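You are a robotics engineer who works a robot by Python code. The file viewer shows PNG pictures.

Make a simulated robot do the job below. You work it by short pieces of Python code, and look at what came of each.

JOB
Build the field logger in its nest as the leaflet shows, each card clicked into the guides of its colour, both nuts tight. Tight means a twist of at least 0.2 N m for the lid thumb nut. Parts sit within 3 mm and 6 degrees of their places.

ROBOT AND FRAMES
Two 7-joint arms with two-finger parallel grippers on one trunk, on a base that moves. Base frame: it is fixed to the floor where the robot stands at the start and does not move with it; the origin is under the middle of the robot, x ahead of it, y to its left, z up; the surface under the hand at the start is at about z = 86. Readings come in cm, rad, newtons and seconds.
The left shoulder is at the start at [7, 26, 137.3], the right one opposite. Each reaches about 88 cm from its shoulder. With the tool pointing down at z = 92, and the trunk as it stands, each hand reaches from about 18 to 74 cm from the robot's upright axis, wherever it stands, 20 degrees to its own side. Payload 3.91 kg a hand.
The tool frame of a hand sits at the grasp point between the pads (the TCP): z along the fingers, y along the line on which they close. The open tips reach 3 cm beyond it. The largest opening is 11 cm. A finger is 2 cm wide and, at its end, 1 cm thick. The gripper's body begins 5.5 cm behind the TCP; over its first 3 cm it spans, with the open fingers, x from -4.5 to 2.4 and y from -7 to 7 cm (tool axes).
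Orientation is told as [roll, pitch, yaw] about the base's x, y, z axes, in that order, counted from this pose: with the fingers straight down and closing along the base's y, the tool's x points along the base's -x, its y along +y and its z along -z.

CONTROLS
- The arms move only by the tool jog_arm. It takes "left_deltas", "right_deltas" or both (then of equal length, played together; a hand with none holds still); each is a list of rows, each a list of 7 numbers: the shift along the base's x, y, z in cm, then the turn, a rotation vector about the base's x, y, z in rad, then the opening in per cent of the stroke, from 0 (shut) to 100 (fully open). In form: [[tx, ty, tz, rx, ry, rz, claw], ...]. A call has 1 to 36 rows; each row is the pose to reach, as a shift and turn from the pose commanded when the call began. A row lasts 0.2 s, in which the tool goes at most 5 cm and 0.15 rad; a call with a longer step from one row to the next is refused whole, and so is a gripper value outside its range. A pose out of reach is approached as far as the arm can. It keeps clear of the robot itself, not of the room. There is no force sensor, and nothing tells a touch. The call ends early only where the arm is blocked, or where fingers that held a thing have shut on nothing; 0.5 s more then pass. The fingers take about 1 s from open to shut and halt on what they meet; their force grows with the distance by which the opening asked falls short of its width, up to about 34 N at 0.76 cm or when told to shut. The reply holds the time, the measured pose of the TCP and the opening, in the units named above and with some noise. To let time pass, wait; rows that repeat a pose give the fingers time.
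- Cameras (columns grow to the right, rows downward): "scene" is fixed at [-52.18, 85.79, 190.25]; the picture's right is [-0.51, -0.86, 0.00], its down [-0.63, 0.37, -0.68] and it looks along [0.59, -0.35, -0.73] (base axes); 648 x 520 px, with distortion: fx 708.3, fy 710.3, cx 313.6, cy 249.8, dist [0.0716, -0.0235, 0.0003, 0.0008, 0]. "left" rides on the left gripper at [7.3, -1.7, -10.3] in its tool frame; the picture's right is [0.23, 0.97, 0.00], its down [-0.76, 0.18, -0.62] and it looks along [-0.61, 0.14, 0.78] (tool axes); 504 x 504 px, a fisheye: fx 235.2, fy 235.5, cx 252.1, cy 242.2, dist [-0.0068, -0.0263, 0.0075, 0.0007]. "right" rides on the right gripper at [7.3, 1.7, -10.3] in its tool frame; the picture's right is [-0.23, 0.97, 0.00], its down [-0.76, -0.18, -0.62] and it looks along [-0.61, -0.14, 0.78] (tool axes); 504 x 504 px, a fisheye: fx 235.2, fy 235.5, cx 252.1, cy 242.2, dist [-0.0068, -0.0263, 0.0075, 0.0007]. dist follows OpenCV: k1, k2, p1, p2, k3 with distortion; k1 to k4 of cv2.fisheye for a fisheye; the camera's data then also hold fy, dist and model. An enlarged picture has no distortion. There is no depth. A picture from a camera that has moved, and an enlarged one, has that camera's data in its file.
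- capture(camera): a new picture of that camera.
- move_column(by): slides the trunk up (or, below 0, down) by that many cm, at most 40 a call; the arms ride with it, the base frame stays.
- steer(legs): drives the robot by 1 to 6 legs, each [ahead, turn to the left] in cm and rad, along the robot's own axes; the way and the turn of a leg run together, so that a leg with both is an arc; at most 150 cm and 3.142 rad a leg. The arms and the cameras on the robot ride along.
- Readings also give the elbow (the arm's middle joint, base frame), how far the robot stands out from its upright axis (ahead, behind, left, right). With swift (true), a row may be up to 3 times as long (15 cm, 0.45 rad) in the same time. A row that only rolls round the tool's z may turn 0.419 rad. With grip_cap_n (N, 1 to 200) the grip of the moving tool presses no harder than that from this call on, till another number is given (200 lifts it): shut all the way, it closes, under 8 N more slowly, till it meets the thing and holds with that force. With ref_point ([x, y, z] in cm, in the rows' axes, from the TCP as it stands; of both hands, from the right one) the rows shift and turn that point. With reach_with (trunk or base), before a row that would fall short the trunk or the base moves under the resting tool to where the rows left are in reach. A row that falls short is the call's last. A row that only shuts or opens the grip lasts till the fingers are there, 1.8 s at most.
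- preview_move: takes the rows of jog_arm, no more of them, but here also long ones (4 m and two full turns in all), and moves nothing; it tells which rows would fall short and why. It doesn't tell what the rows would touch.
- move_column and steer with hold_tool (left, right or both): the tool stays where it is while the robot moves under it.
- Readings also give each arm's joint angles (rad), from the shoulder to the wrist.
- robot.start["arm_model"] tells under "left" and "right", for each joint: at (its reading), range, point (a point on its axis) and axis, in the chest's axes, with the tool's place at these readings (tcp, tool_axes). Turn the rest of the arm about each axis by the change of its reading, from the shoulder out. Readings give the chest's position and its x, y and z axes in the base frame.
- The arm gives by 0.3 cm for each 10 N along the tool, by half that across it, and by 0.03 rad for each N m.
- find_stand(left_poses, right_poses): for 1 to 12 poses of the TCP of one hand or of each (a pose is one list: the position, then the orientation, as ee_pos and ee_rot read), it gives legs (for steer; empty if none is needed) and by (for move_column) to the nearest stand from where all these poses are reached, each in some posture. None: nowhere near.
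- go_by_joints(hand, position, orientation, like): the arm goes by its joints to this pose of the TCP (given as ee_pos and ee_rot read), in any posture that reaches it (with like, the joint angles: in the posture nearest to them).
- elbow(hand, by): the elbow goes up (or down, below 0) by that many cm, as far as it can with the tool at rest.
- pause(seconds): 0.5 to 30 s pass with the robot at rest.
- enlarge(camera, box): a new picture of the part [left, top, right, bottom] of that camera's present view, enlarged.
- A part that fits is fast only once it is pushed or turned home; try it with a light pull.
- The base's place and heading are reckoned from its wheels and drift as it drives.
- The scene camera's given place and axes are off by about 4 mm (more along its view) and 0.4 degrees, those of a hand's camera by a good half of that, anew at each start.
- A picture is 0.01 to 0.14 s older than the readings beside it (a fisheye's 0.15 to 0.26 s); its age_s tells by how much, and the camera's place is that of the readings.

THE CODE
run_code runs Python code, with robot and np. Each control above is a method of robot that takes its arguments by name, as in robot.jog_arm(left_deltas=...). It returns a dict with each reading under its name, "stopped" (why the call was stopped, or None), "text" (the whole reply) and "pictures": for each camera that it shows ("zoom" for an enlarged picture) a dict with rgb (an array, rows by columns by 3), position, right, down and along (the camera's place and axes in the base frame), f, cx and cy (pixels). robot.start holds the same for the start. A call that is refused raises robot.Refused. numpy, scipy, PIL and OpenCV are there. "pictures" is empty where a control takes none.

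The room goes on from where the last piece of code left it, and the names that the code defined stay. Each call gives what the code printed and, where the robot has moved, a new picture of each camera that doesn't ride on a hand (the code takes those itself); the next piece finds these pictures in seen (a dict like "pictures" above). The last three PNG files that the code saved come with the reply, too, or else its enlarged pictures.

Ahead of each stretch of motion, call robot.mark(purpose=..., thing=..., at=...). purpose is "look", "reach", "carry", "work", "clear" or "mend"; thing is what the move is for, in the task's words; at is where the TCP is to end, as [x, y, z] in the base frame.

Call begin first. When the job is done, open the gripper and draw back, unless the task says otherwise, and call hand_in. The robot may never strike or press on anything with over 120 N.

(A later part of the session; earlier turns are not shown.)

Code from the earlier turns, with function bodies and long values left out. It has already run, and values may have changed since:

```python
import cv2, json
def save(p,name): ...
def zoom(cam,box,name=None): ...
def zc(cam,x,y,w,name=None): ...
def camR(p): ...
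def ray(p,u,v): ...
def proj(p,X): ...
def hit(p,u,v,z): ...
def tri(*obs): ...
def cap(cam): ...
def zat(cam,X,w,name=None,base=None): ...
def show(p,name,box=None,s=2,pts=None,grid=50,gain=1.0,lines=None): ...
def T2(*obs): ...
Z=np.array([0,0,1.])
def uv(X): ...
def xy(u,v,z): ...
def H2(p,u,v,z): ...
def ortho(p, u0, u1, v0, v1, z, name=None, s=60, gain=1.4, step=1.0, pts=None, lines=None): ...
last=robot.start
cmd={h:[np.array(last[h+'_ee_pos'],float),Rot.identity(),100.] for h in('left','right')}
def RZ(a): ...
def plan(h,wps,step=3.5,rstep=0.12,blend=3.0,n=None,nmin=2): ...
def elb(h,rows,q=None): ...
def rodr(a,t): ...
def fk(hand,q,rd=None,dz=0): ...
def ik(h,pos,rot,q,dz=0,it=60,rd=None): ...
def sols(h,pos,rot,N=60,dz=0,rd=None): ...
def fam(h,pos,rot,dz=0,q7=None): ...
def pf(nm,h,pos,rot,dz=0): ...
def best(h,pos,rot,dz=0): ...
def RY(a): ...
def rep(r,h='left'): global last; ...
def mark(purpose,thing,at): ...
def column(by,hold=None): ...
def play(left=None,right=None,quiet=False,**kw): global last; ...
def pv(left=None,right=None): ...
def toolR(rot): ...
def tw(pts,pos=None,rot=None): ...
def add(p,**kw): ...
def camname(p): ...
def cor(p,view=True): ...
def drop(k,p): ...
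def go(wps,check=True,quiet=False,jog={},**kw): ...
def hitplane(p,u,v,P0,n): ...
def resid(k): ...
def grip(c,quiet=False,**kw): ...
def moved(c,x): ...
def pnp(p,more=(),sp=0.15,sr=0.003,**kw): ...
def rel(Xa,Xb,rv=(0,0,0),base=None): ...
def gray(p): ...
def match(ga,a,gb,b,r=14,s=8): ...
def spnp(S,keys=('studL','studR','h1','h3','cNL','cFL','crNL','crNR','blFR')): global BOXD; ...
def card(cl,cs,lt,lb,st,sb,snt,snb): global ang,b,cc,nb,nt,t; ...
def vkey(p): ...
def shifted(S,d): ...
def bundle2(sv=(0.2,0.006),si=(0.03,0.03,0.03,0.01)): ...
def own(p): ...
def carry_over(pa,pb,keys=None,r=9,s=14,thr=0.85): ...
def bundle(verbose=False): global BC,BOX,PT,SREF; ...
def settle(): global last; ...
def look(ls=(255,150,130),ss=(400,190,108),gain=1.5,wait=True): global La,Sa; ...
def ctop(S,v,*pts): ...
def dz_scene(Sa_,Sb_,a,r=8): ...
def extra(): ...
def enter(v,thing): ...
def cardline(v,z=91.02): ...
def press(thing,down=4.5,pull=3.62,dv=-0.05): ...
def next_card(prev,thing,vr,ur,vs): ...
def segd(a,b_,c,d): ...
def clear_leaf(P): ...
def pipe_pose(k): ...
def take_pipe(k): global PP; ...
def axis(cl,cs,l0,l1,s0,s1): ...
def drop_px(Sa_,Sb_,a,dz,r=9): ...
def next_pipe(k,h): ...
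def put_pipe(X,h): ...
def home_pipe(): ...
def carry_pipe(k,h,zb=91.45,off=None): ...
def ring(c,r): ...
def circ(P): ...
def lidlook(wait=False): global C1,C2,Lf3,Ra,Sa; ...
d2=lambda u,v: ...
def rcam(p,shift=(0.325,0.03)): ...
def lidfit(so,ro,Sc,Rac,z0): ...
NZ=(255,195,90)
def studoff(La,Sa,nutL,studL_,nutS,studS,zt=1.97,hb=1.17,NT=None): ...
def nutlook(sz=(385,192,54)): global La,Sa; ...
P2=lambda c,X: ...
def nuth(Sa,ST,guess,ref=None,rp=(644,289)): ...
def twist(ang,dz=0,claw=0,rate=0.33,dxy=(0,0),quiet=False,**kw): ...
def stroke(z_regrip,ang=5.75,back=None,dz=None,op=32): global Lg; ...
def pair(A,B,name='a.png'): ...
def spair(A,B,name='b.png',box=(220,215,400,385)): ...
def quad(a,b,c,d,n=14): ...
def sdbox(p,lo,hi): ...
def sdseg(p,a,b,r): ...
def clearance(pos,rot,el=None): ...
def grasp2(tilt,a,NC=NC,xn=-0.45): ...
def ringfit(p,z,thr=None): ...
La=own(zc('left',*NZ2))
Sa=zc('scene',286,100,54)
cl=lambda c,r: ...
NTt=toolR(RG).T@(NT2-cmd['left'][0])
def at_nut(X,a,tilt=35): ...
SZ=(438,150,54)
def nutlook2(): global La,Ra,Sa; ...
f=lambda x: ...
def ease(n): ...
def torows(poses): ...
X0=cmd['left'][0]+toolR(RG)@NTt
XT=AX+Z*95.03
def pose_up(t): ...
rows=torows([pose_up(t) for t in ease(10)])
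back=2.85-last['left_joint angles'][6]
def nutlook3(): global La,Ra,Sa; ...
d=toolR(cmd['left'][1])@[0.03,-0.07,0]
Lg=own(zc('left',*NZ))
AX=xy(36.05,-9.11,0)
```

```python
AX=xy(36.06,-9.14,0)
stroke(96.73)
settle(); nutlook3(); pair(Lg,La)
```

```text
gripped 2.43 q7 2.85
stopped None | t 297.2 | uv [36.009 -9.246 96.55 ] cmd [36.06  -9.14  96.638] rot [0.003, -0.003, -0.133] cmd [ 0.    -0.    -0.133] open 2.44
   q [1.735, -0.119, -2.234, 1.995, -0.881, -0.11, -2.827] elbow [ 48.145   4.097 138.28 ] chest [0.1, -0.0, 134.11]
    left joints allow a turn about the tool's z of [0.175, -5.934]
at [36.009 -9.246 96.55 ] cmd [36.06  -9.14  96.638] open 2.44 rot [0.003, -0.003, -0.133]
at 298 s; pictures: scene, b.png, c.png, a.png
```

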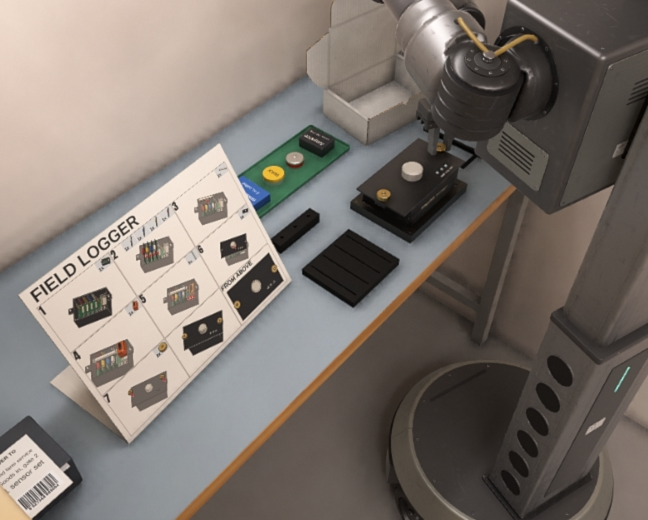

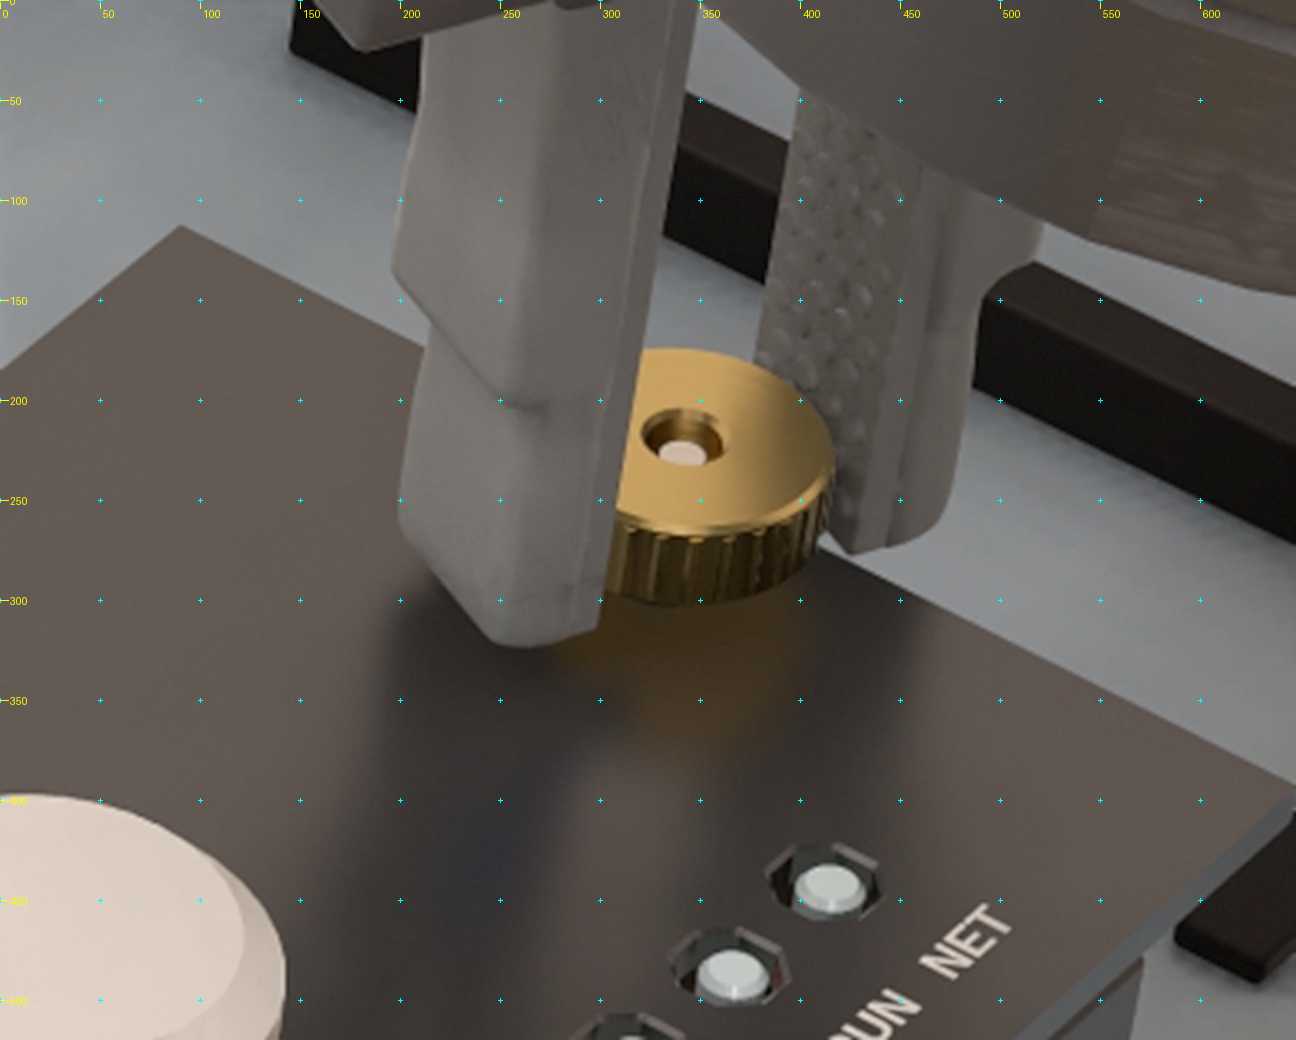

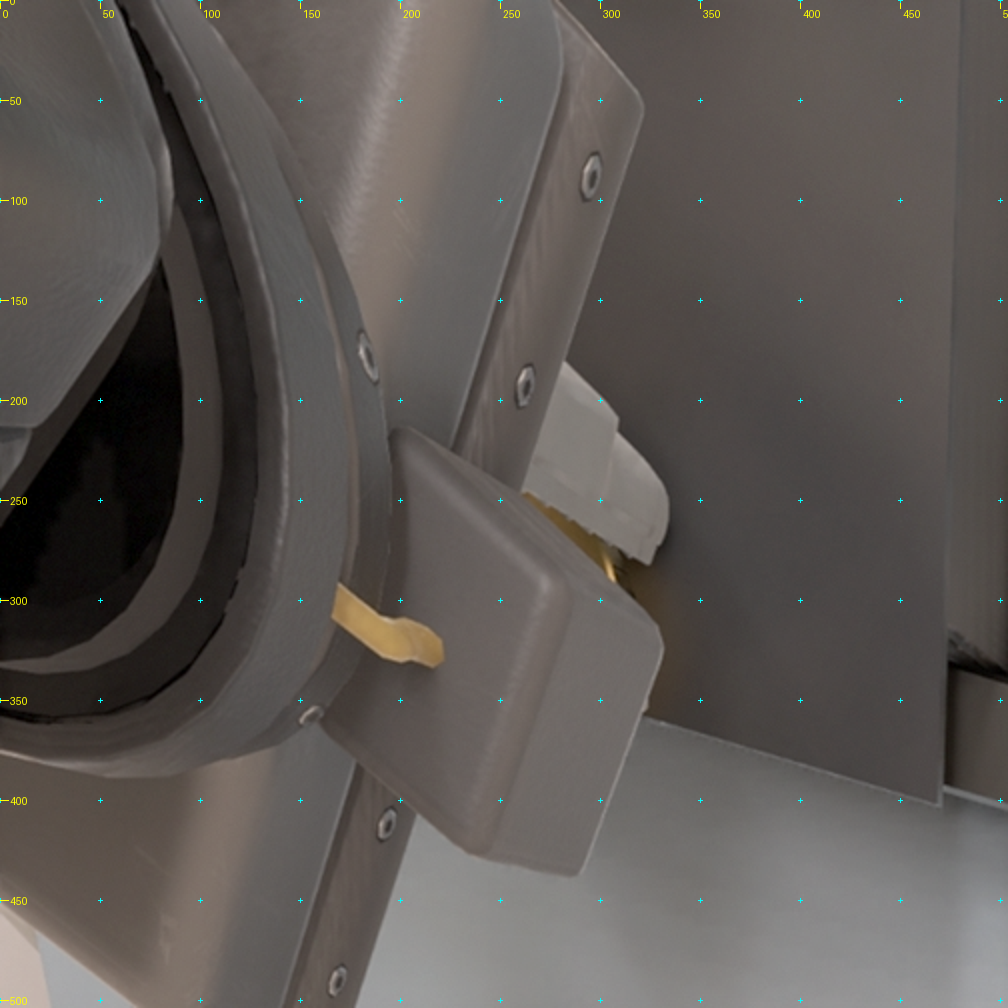

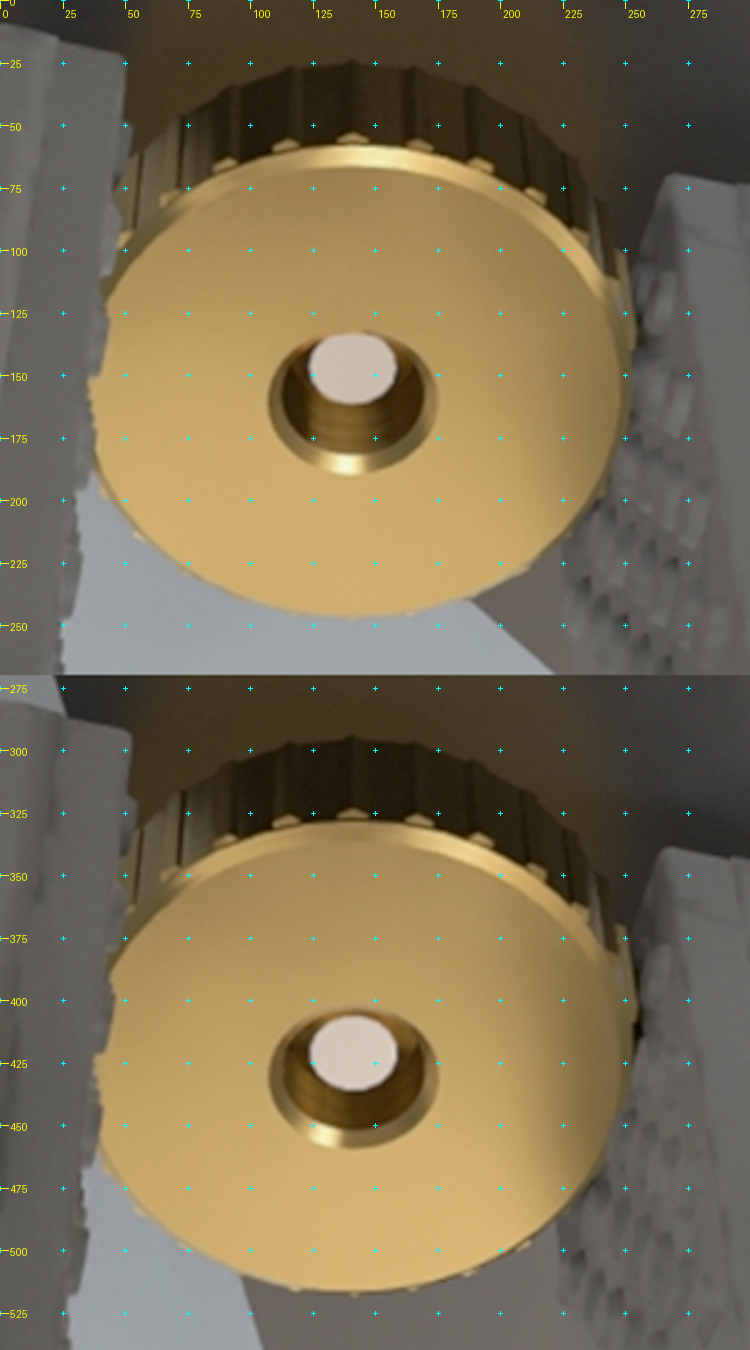

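```python
stroke(96.6,ang=2.2,back=3.7)
settle(); nutlook3(); pair(Lg,La)
```

```text
gripped 2.43 q7 0.799
stopped None | t 303.4 | uv [35.867 -9.23  96.42 ] cmd [36.06  -9.14  96.565] rot [0.001, -0.006, 1.367] cmd [ 0.    -0.     1.367] open 2.43
   q [1.639, -0.054, -2.1, 1.979, -1.054, -0.138, -1.367] elbow [ 49.318   5.802 134.65 ] chest [0.08, -0.07, 134.11]
    left joints allow a turn about the tool's z of [1.745, -4.363]
at [35.867 -9.23  96.42 ] cmd [36.06  -9.14  96.565] open 2.43 rot [0.001, -0.006, 1.367]
at 304 s; pictures: scene, b.png, c.png, a.png
```

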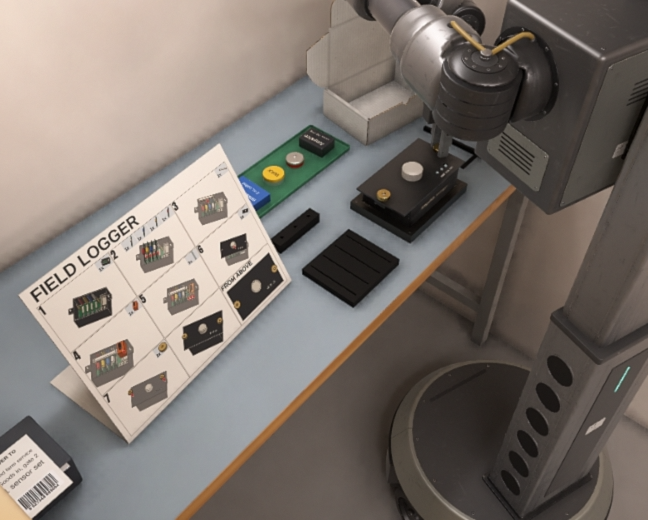

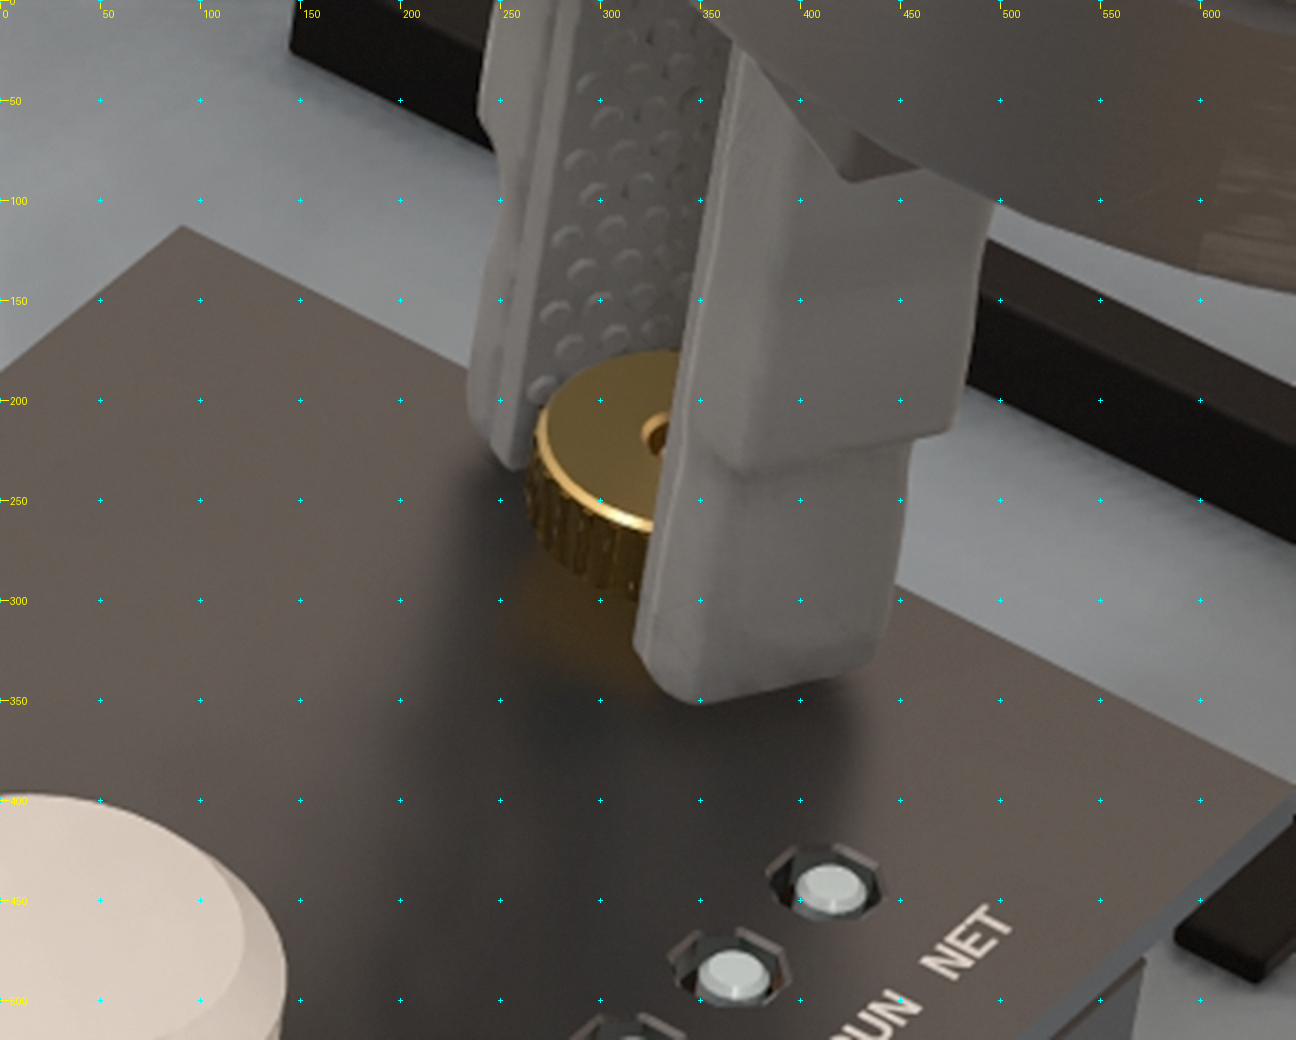

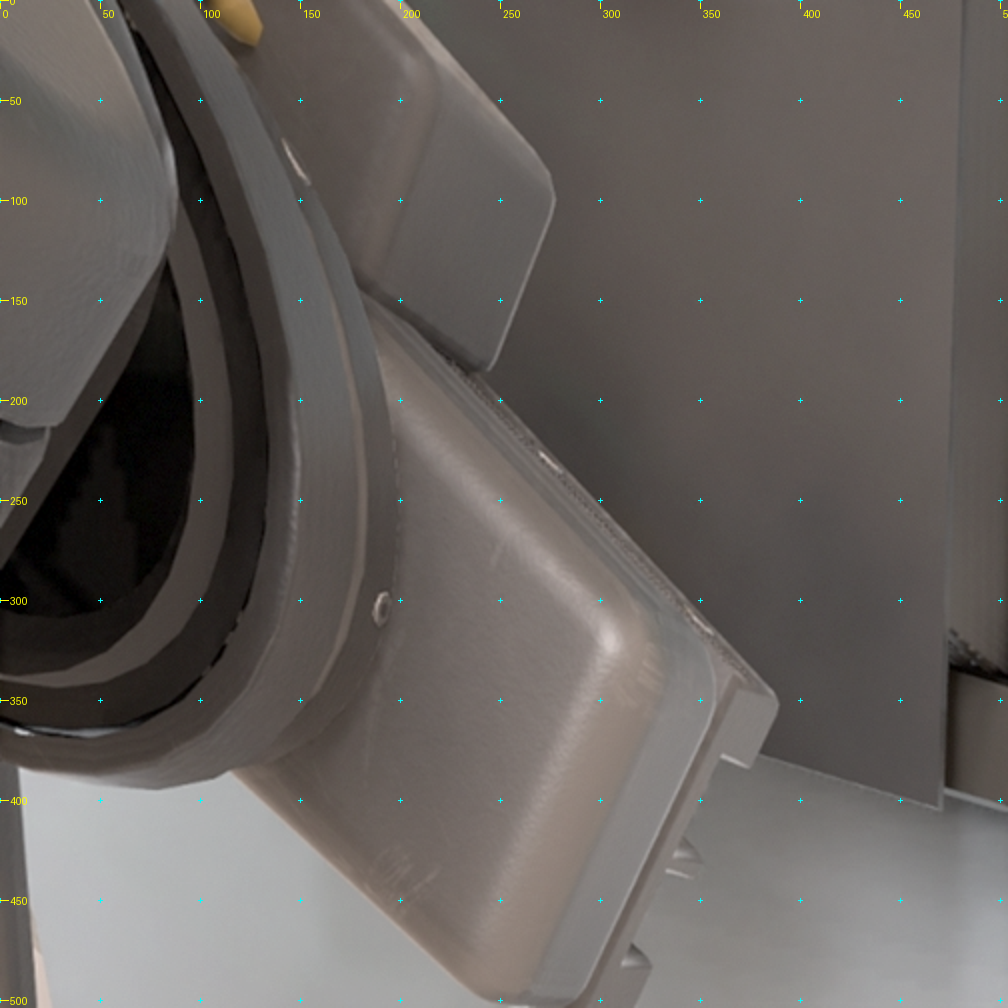

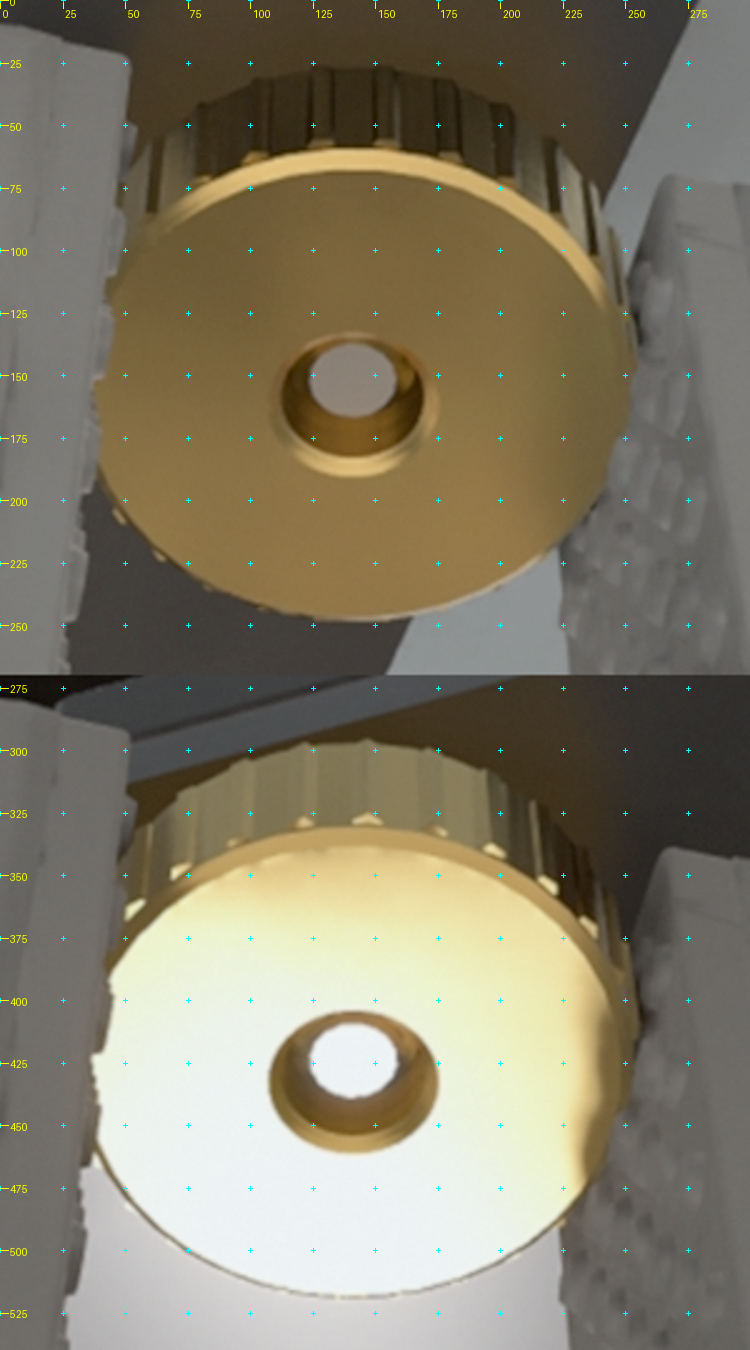

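```python
Sp,Lp=Sa,La
twist(-0.55,0,rate=0.12)
settle(); nutlook3(); pair(Lp,La); spair(Sp,Sa,box=(250,160,430,320))
```

```text
stopped None | t 305.5 | uv [35.883 -9.214 96.4  ] cmd [36.06  -9.14  96.565] rot [0.003, -0.002, 0.823] cmd [-0.    -0.     0.817] open 2.43
   q [1.676, -0.073, -2.145, 1.988, -0.993, -0.126, -1.899] elbow [ 48.78    5.708 136.3  ] chest [-0.06, 0.02, 133.86]
    left joints allow a turn about the tool's z of [1.222, -4.887]
at [35.892 -9.217 96.4  ] cmd [36.06  -9.14  96.565] open 2.42 rot [0.001, -0.002, 0.82]
at 306 s; pictures: scene, c.png, a.png, b.png
```

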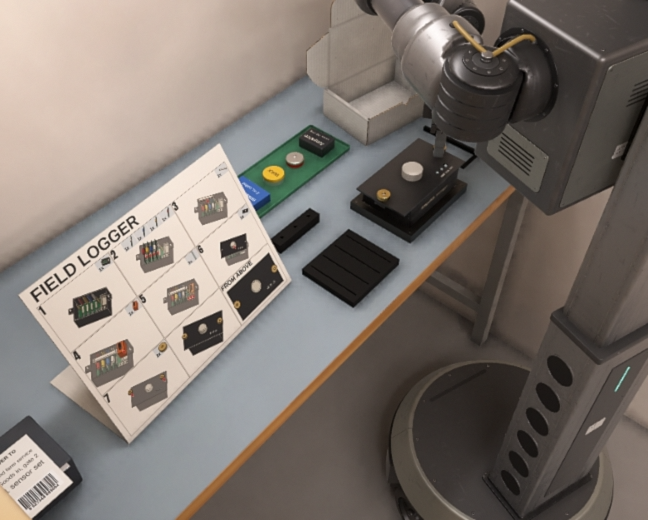

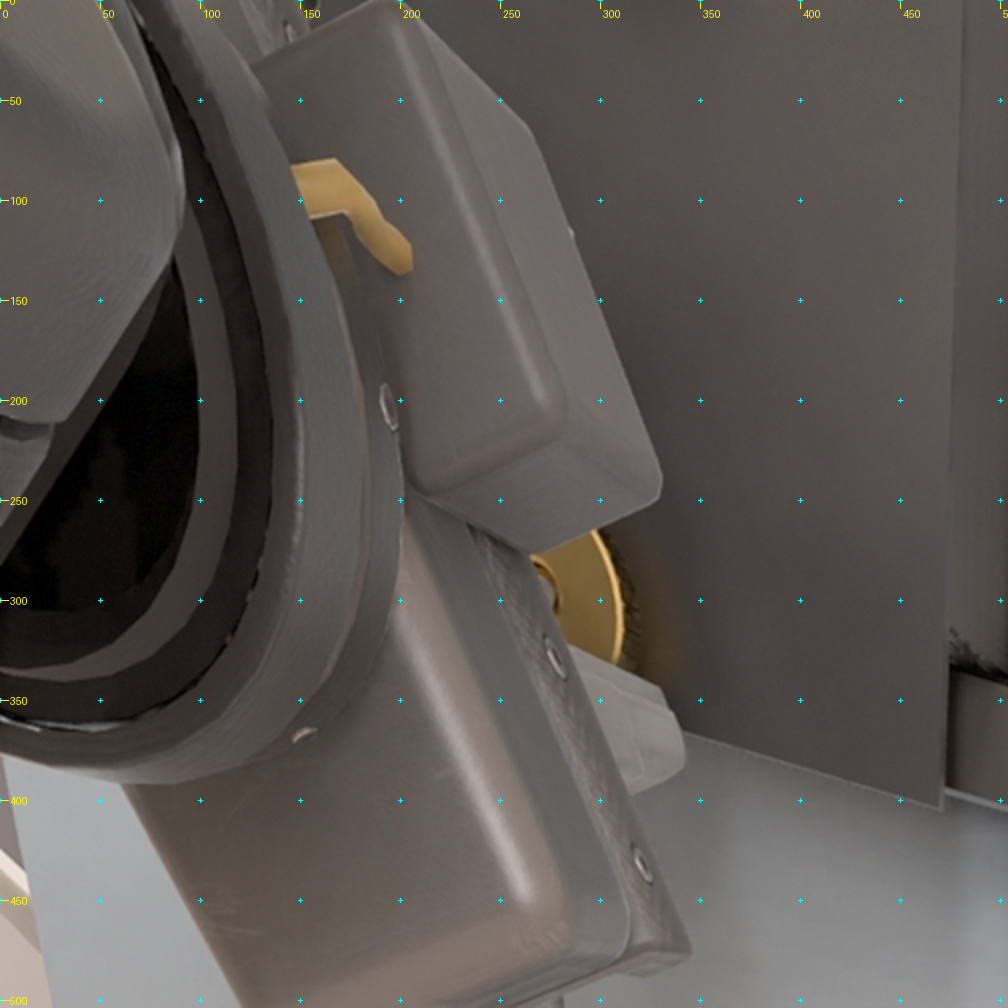

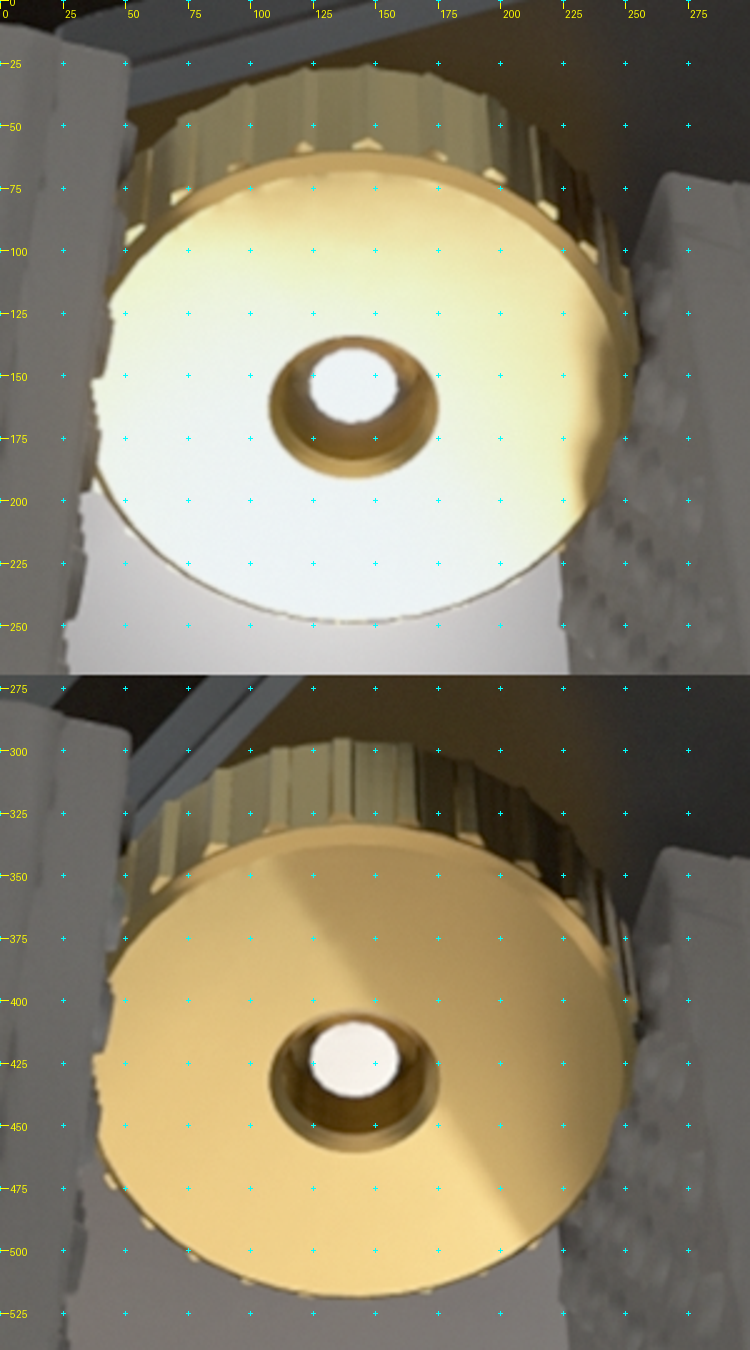

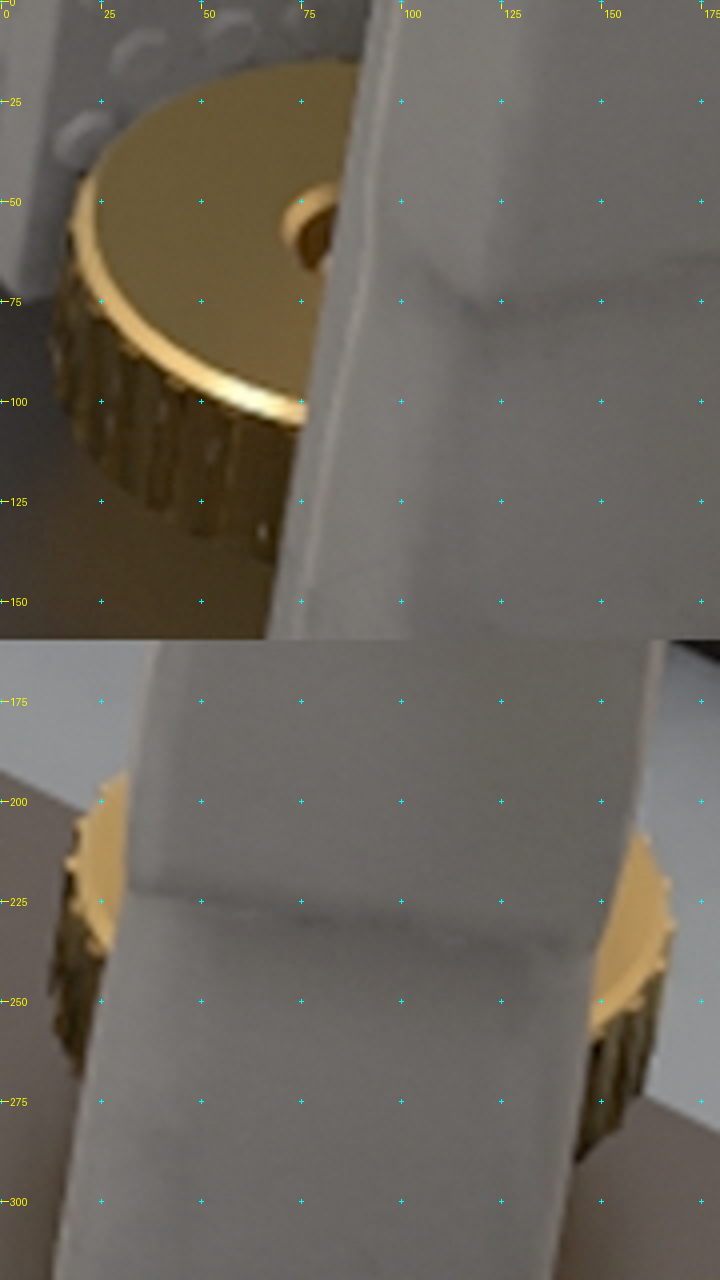

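```python
W0=zc('left',250,90,150); p0=cmd['left'][0].copy()
wp=[(p0+Z*3.5,None,40),(p0+xy(2,3,12),None,100)]
assert pv(plan('left',wp))
mark('clear','thumb nut',wp[-1][0])
play([[0,0,0,0,0,0,36]]*3)
W1=zc('left',250,90,150)
ga,gb=gray(W0),gray(W1)
M=np.eye(2,3,dtype=np.float32); cc,M=cv2.findTransformECC(np.float32(ga),np.float32(gb),M,cv2.MOTION_EUCLIDEAN,(3,200,1e-7),None,5); print('spring-back in picture',np.arctan2(M[1,0],M[0,0]),cc)
assert last['left_opening']>3.4
go(wp,step=3.0)
settle()
Sa=zc('scene',408,185,130); show(Sa,'a.png',gain=1.5)
Sl=zc('scene',200,320,200); show(Sl,'b.png')
Lf=cap('left'); show(Lf,'c.png',gain=1.4)
```

```text
preview: every row is in reach
stopped None | t 306.9 | uv [35.911 -9.224 96.39 ] cmd [36.06  -9.14  96.565] rot [0.001, -0.002, 0.82] cmd [-0.    -0.     0.817] open 3.93
   q [1.676, -0.072, -2.147, 1.986, -0.993, -0.126, -1.901] elbow [ 48.78    5.708 136.3  ] chest [-0.05, 0.02, 133.86]
    left joints allow a turn about the tool's z of [1.222, -4.887]
spring-back in picture -0.00069842965 0.9987424406364667
stopped None | t 308.8 | uv [ 37.932  -6.315 108.47 ] cmd [ 38.06   -6.14  108.565] rot [0.003, 0.001, 0.82] cmd [-0.    -0.     0.817] open 10.97
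   q [1.946, 0.08, -1.997, 2.182, -1.04, 0.098, -1.847] elbow [ 49.013  11.305 146.48 ] chest [-0.05, 0.01, 133.87]
    left joints allow a turn about the tool's z of [1.047, -4.887]
at [ 37.989  -6.303 108.45 ] cmd [ 38.06   -6.14  108.565] open 10.97 rot [0.003, 0.001, 0.82]
at 309 s; pictures: scene, a.png, b.png, c.png
```

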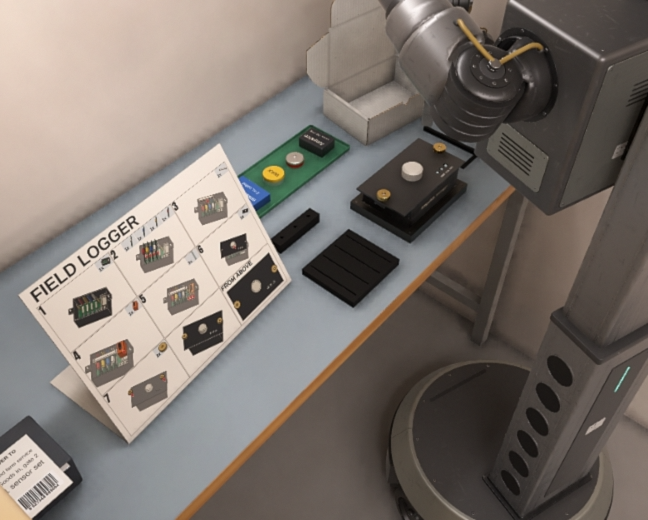

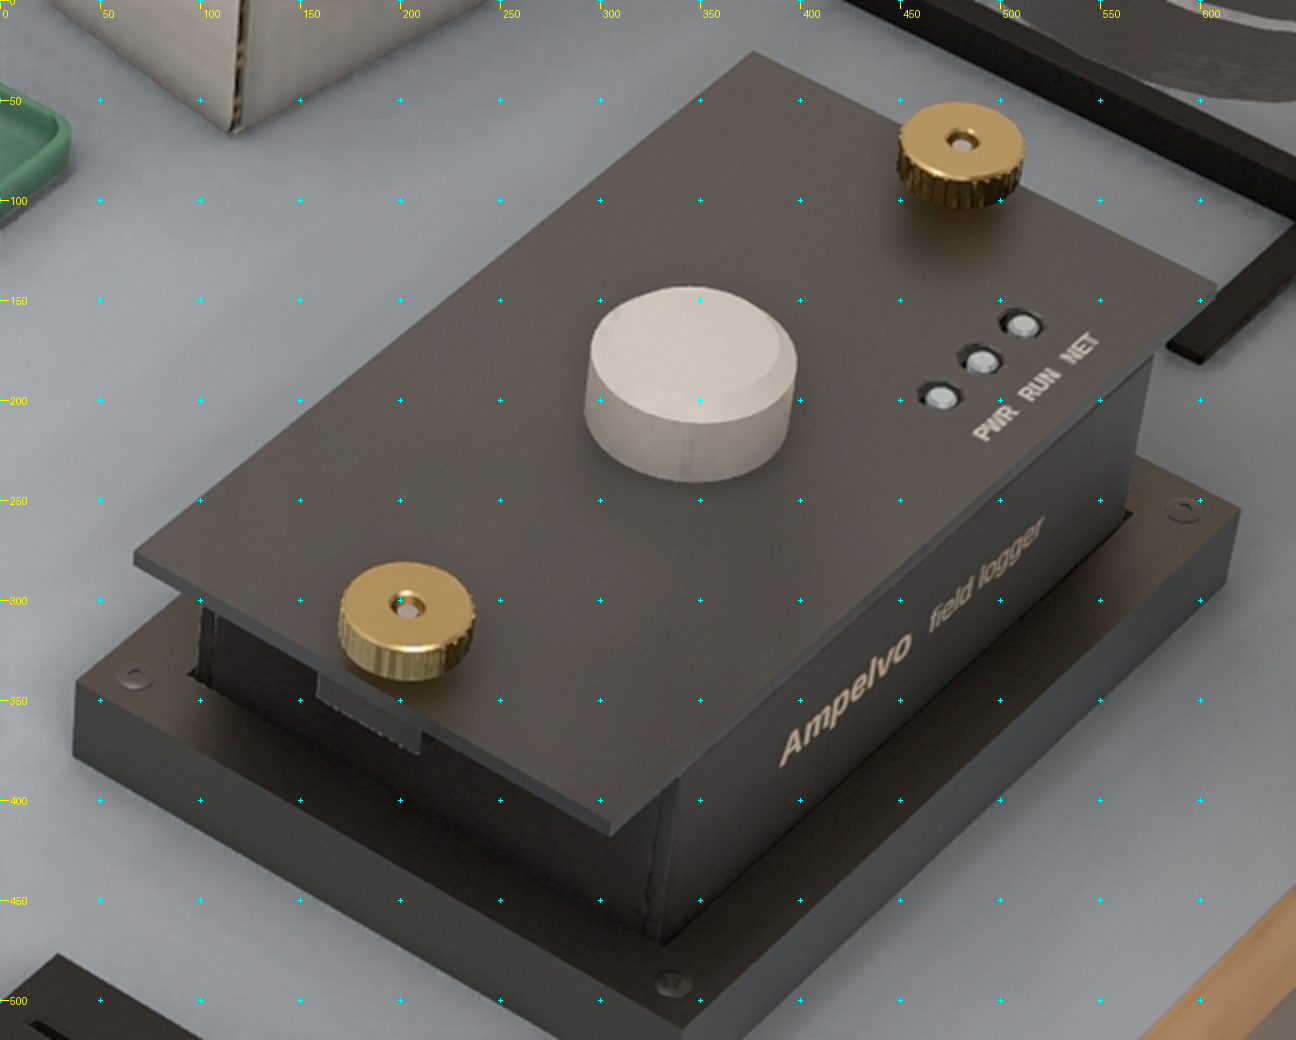

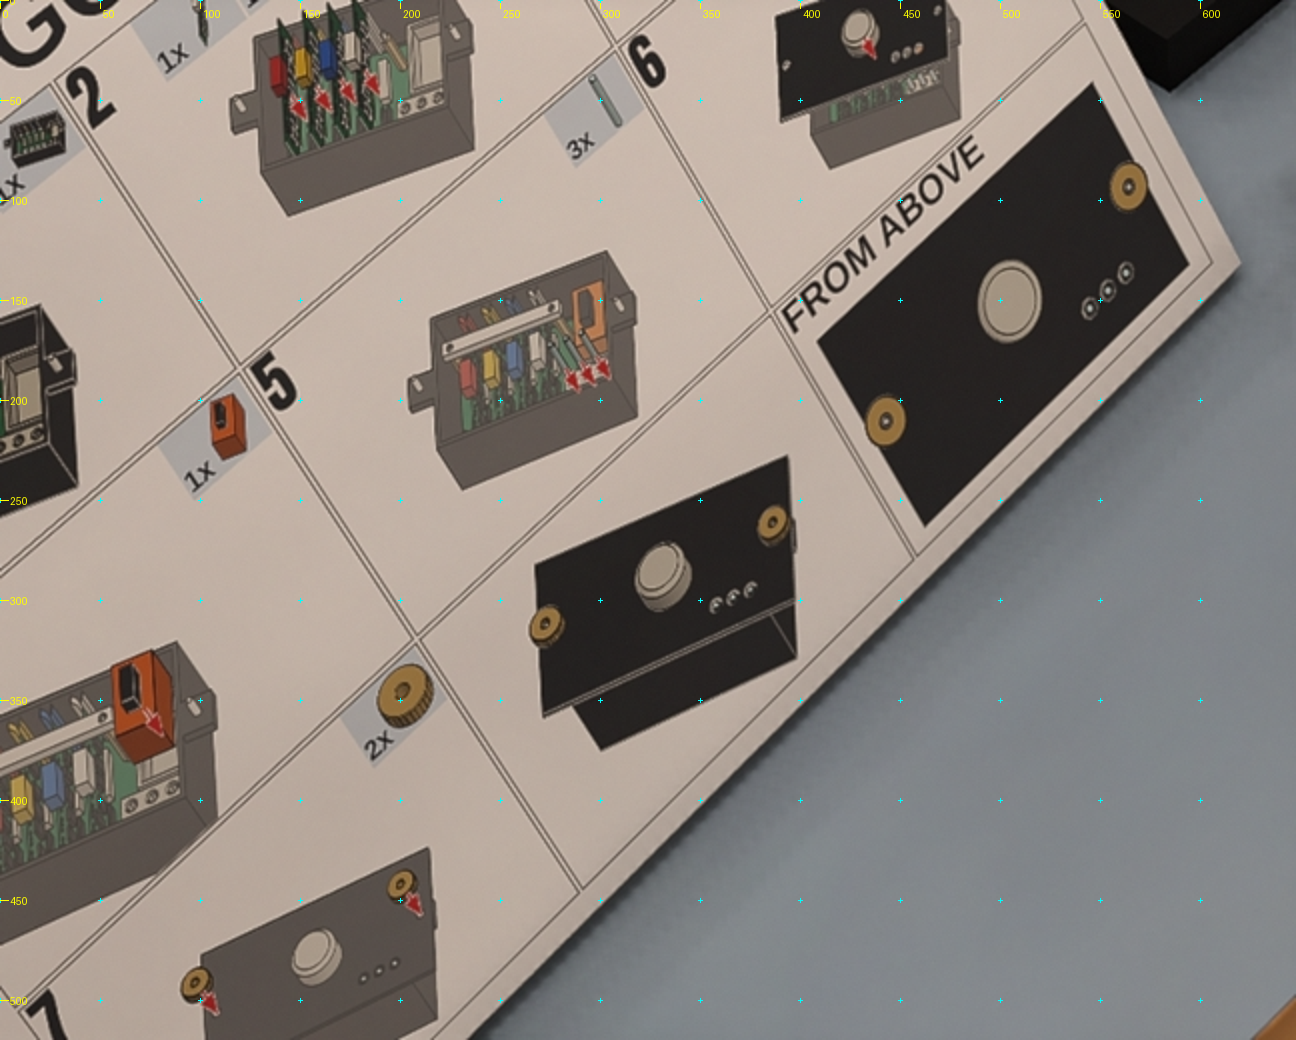

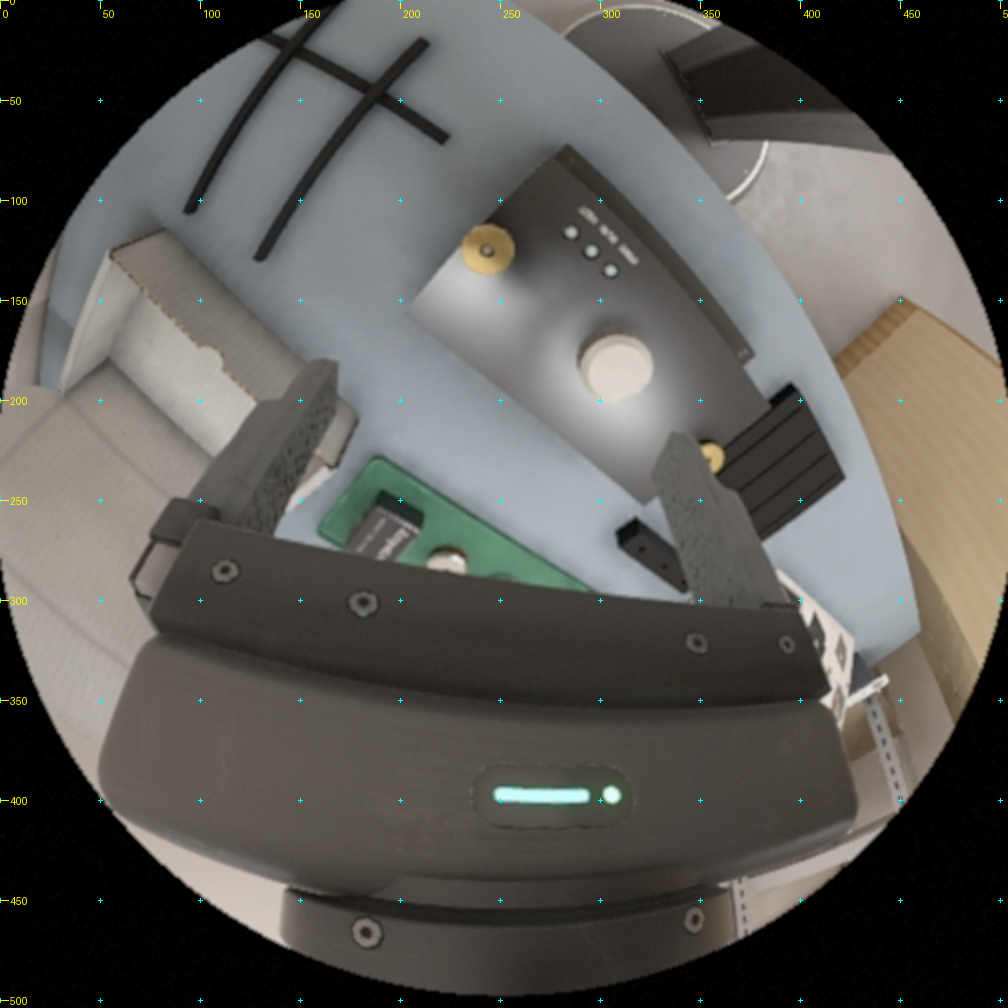

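```python
A=zc('scene',385,192,54); B=zc('scene',*SZ)
im=np.hstack([np.asarray(A['rgb'])[215:385,220:400],np.asarray(B['rgb'])[155:325,250:430]]); show({'rgb':im},'a.png',s=3.5,gain=1.3,grid=0)
s0=robot.start['pictures']['scene']; s1=cap('scene')
show({'rgb':np.hstack([s0['rgb'],s1['rgb']])},'b.png',s=1.2,grid=0)
ga,gb=gray(s0),gray(s1)
for n,p in dict(carton=(366,135),flap=(312,62),tray=(316,142),tin=(273,174),leaflet=(262,280),rack=(352,295),piperack=(310,218),nest=(410,235)).items():
    m,s=match(ga,np.array(p,float),gb,np.array(p,float)); print(n,None if m is None else np.round(m-np.array(p),2),round(float(s),2))
```

```text
carton [ 0.02 -0.01] 0.99
flap None 0.0
tray [-0.01 -0.01] 1.0
tin [-0.    0.02] 1.0
leaflet [0.01 0.01] 1.0
rack [ 0.12 -0.02] 0.98
piperack [-0.23 -0.3 ] 0.94
nest [-0.13 -0.06] 0.99
at 309 s; pictures: a.png, b.png
```

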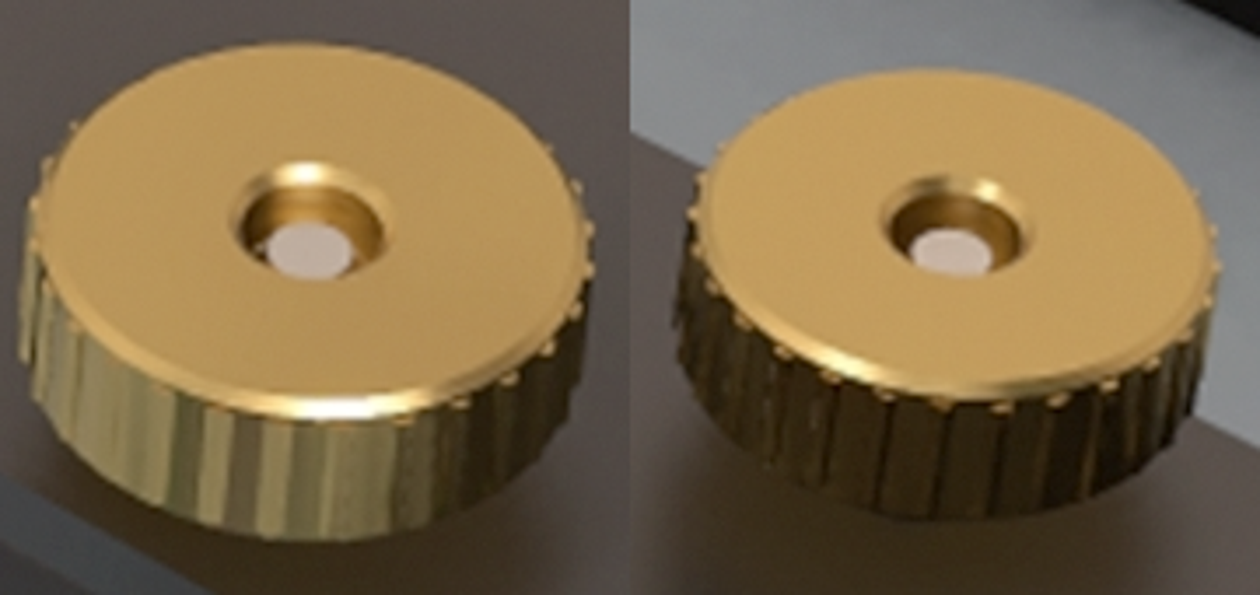

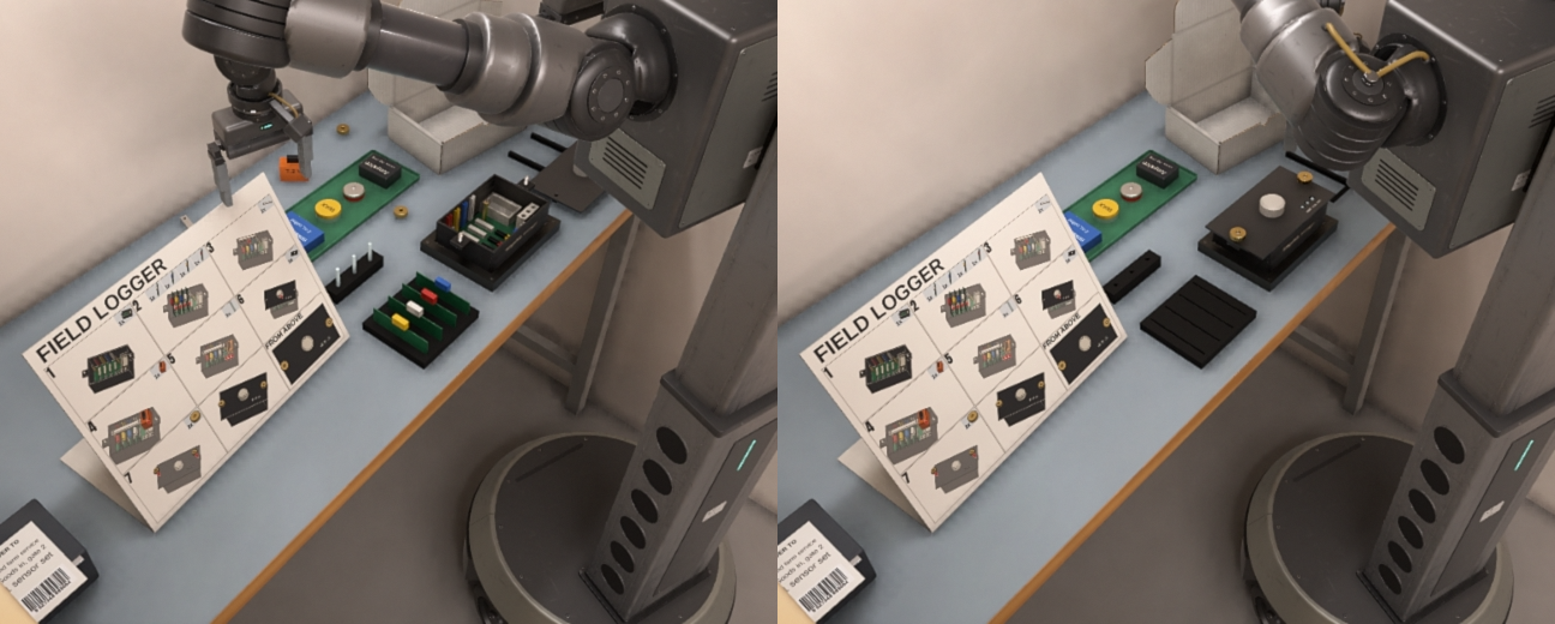

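Request:
hand_in()

```text
Handed in.
```

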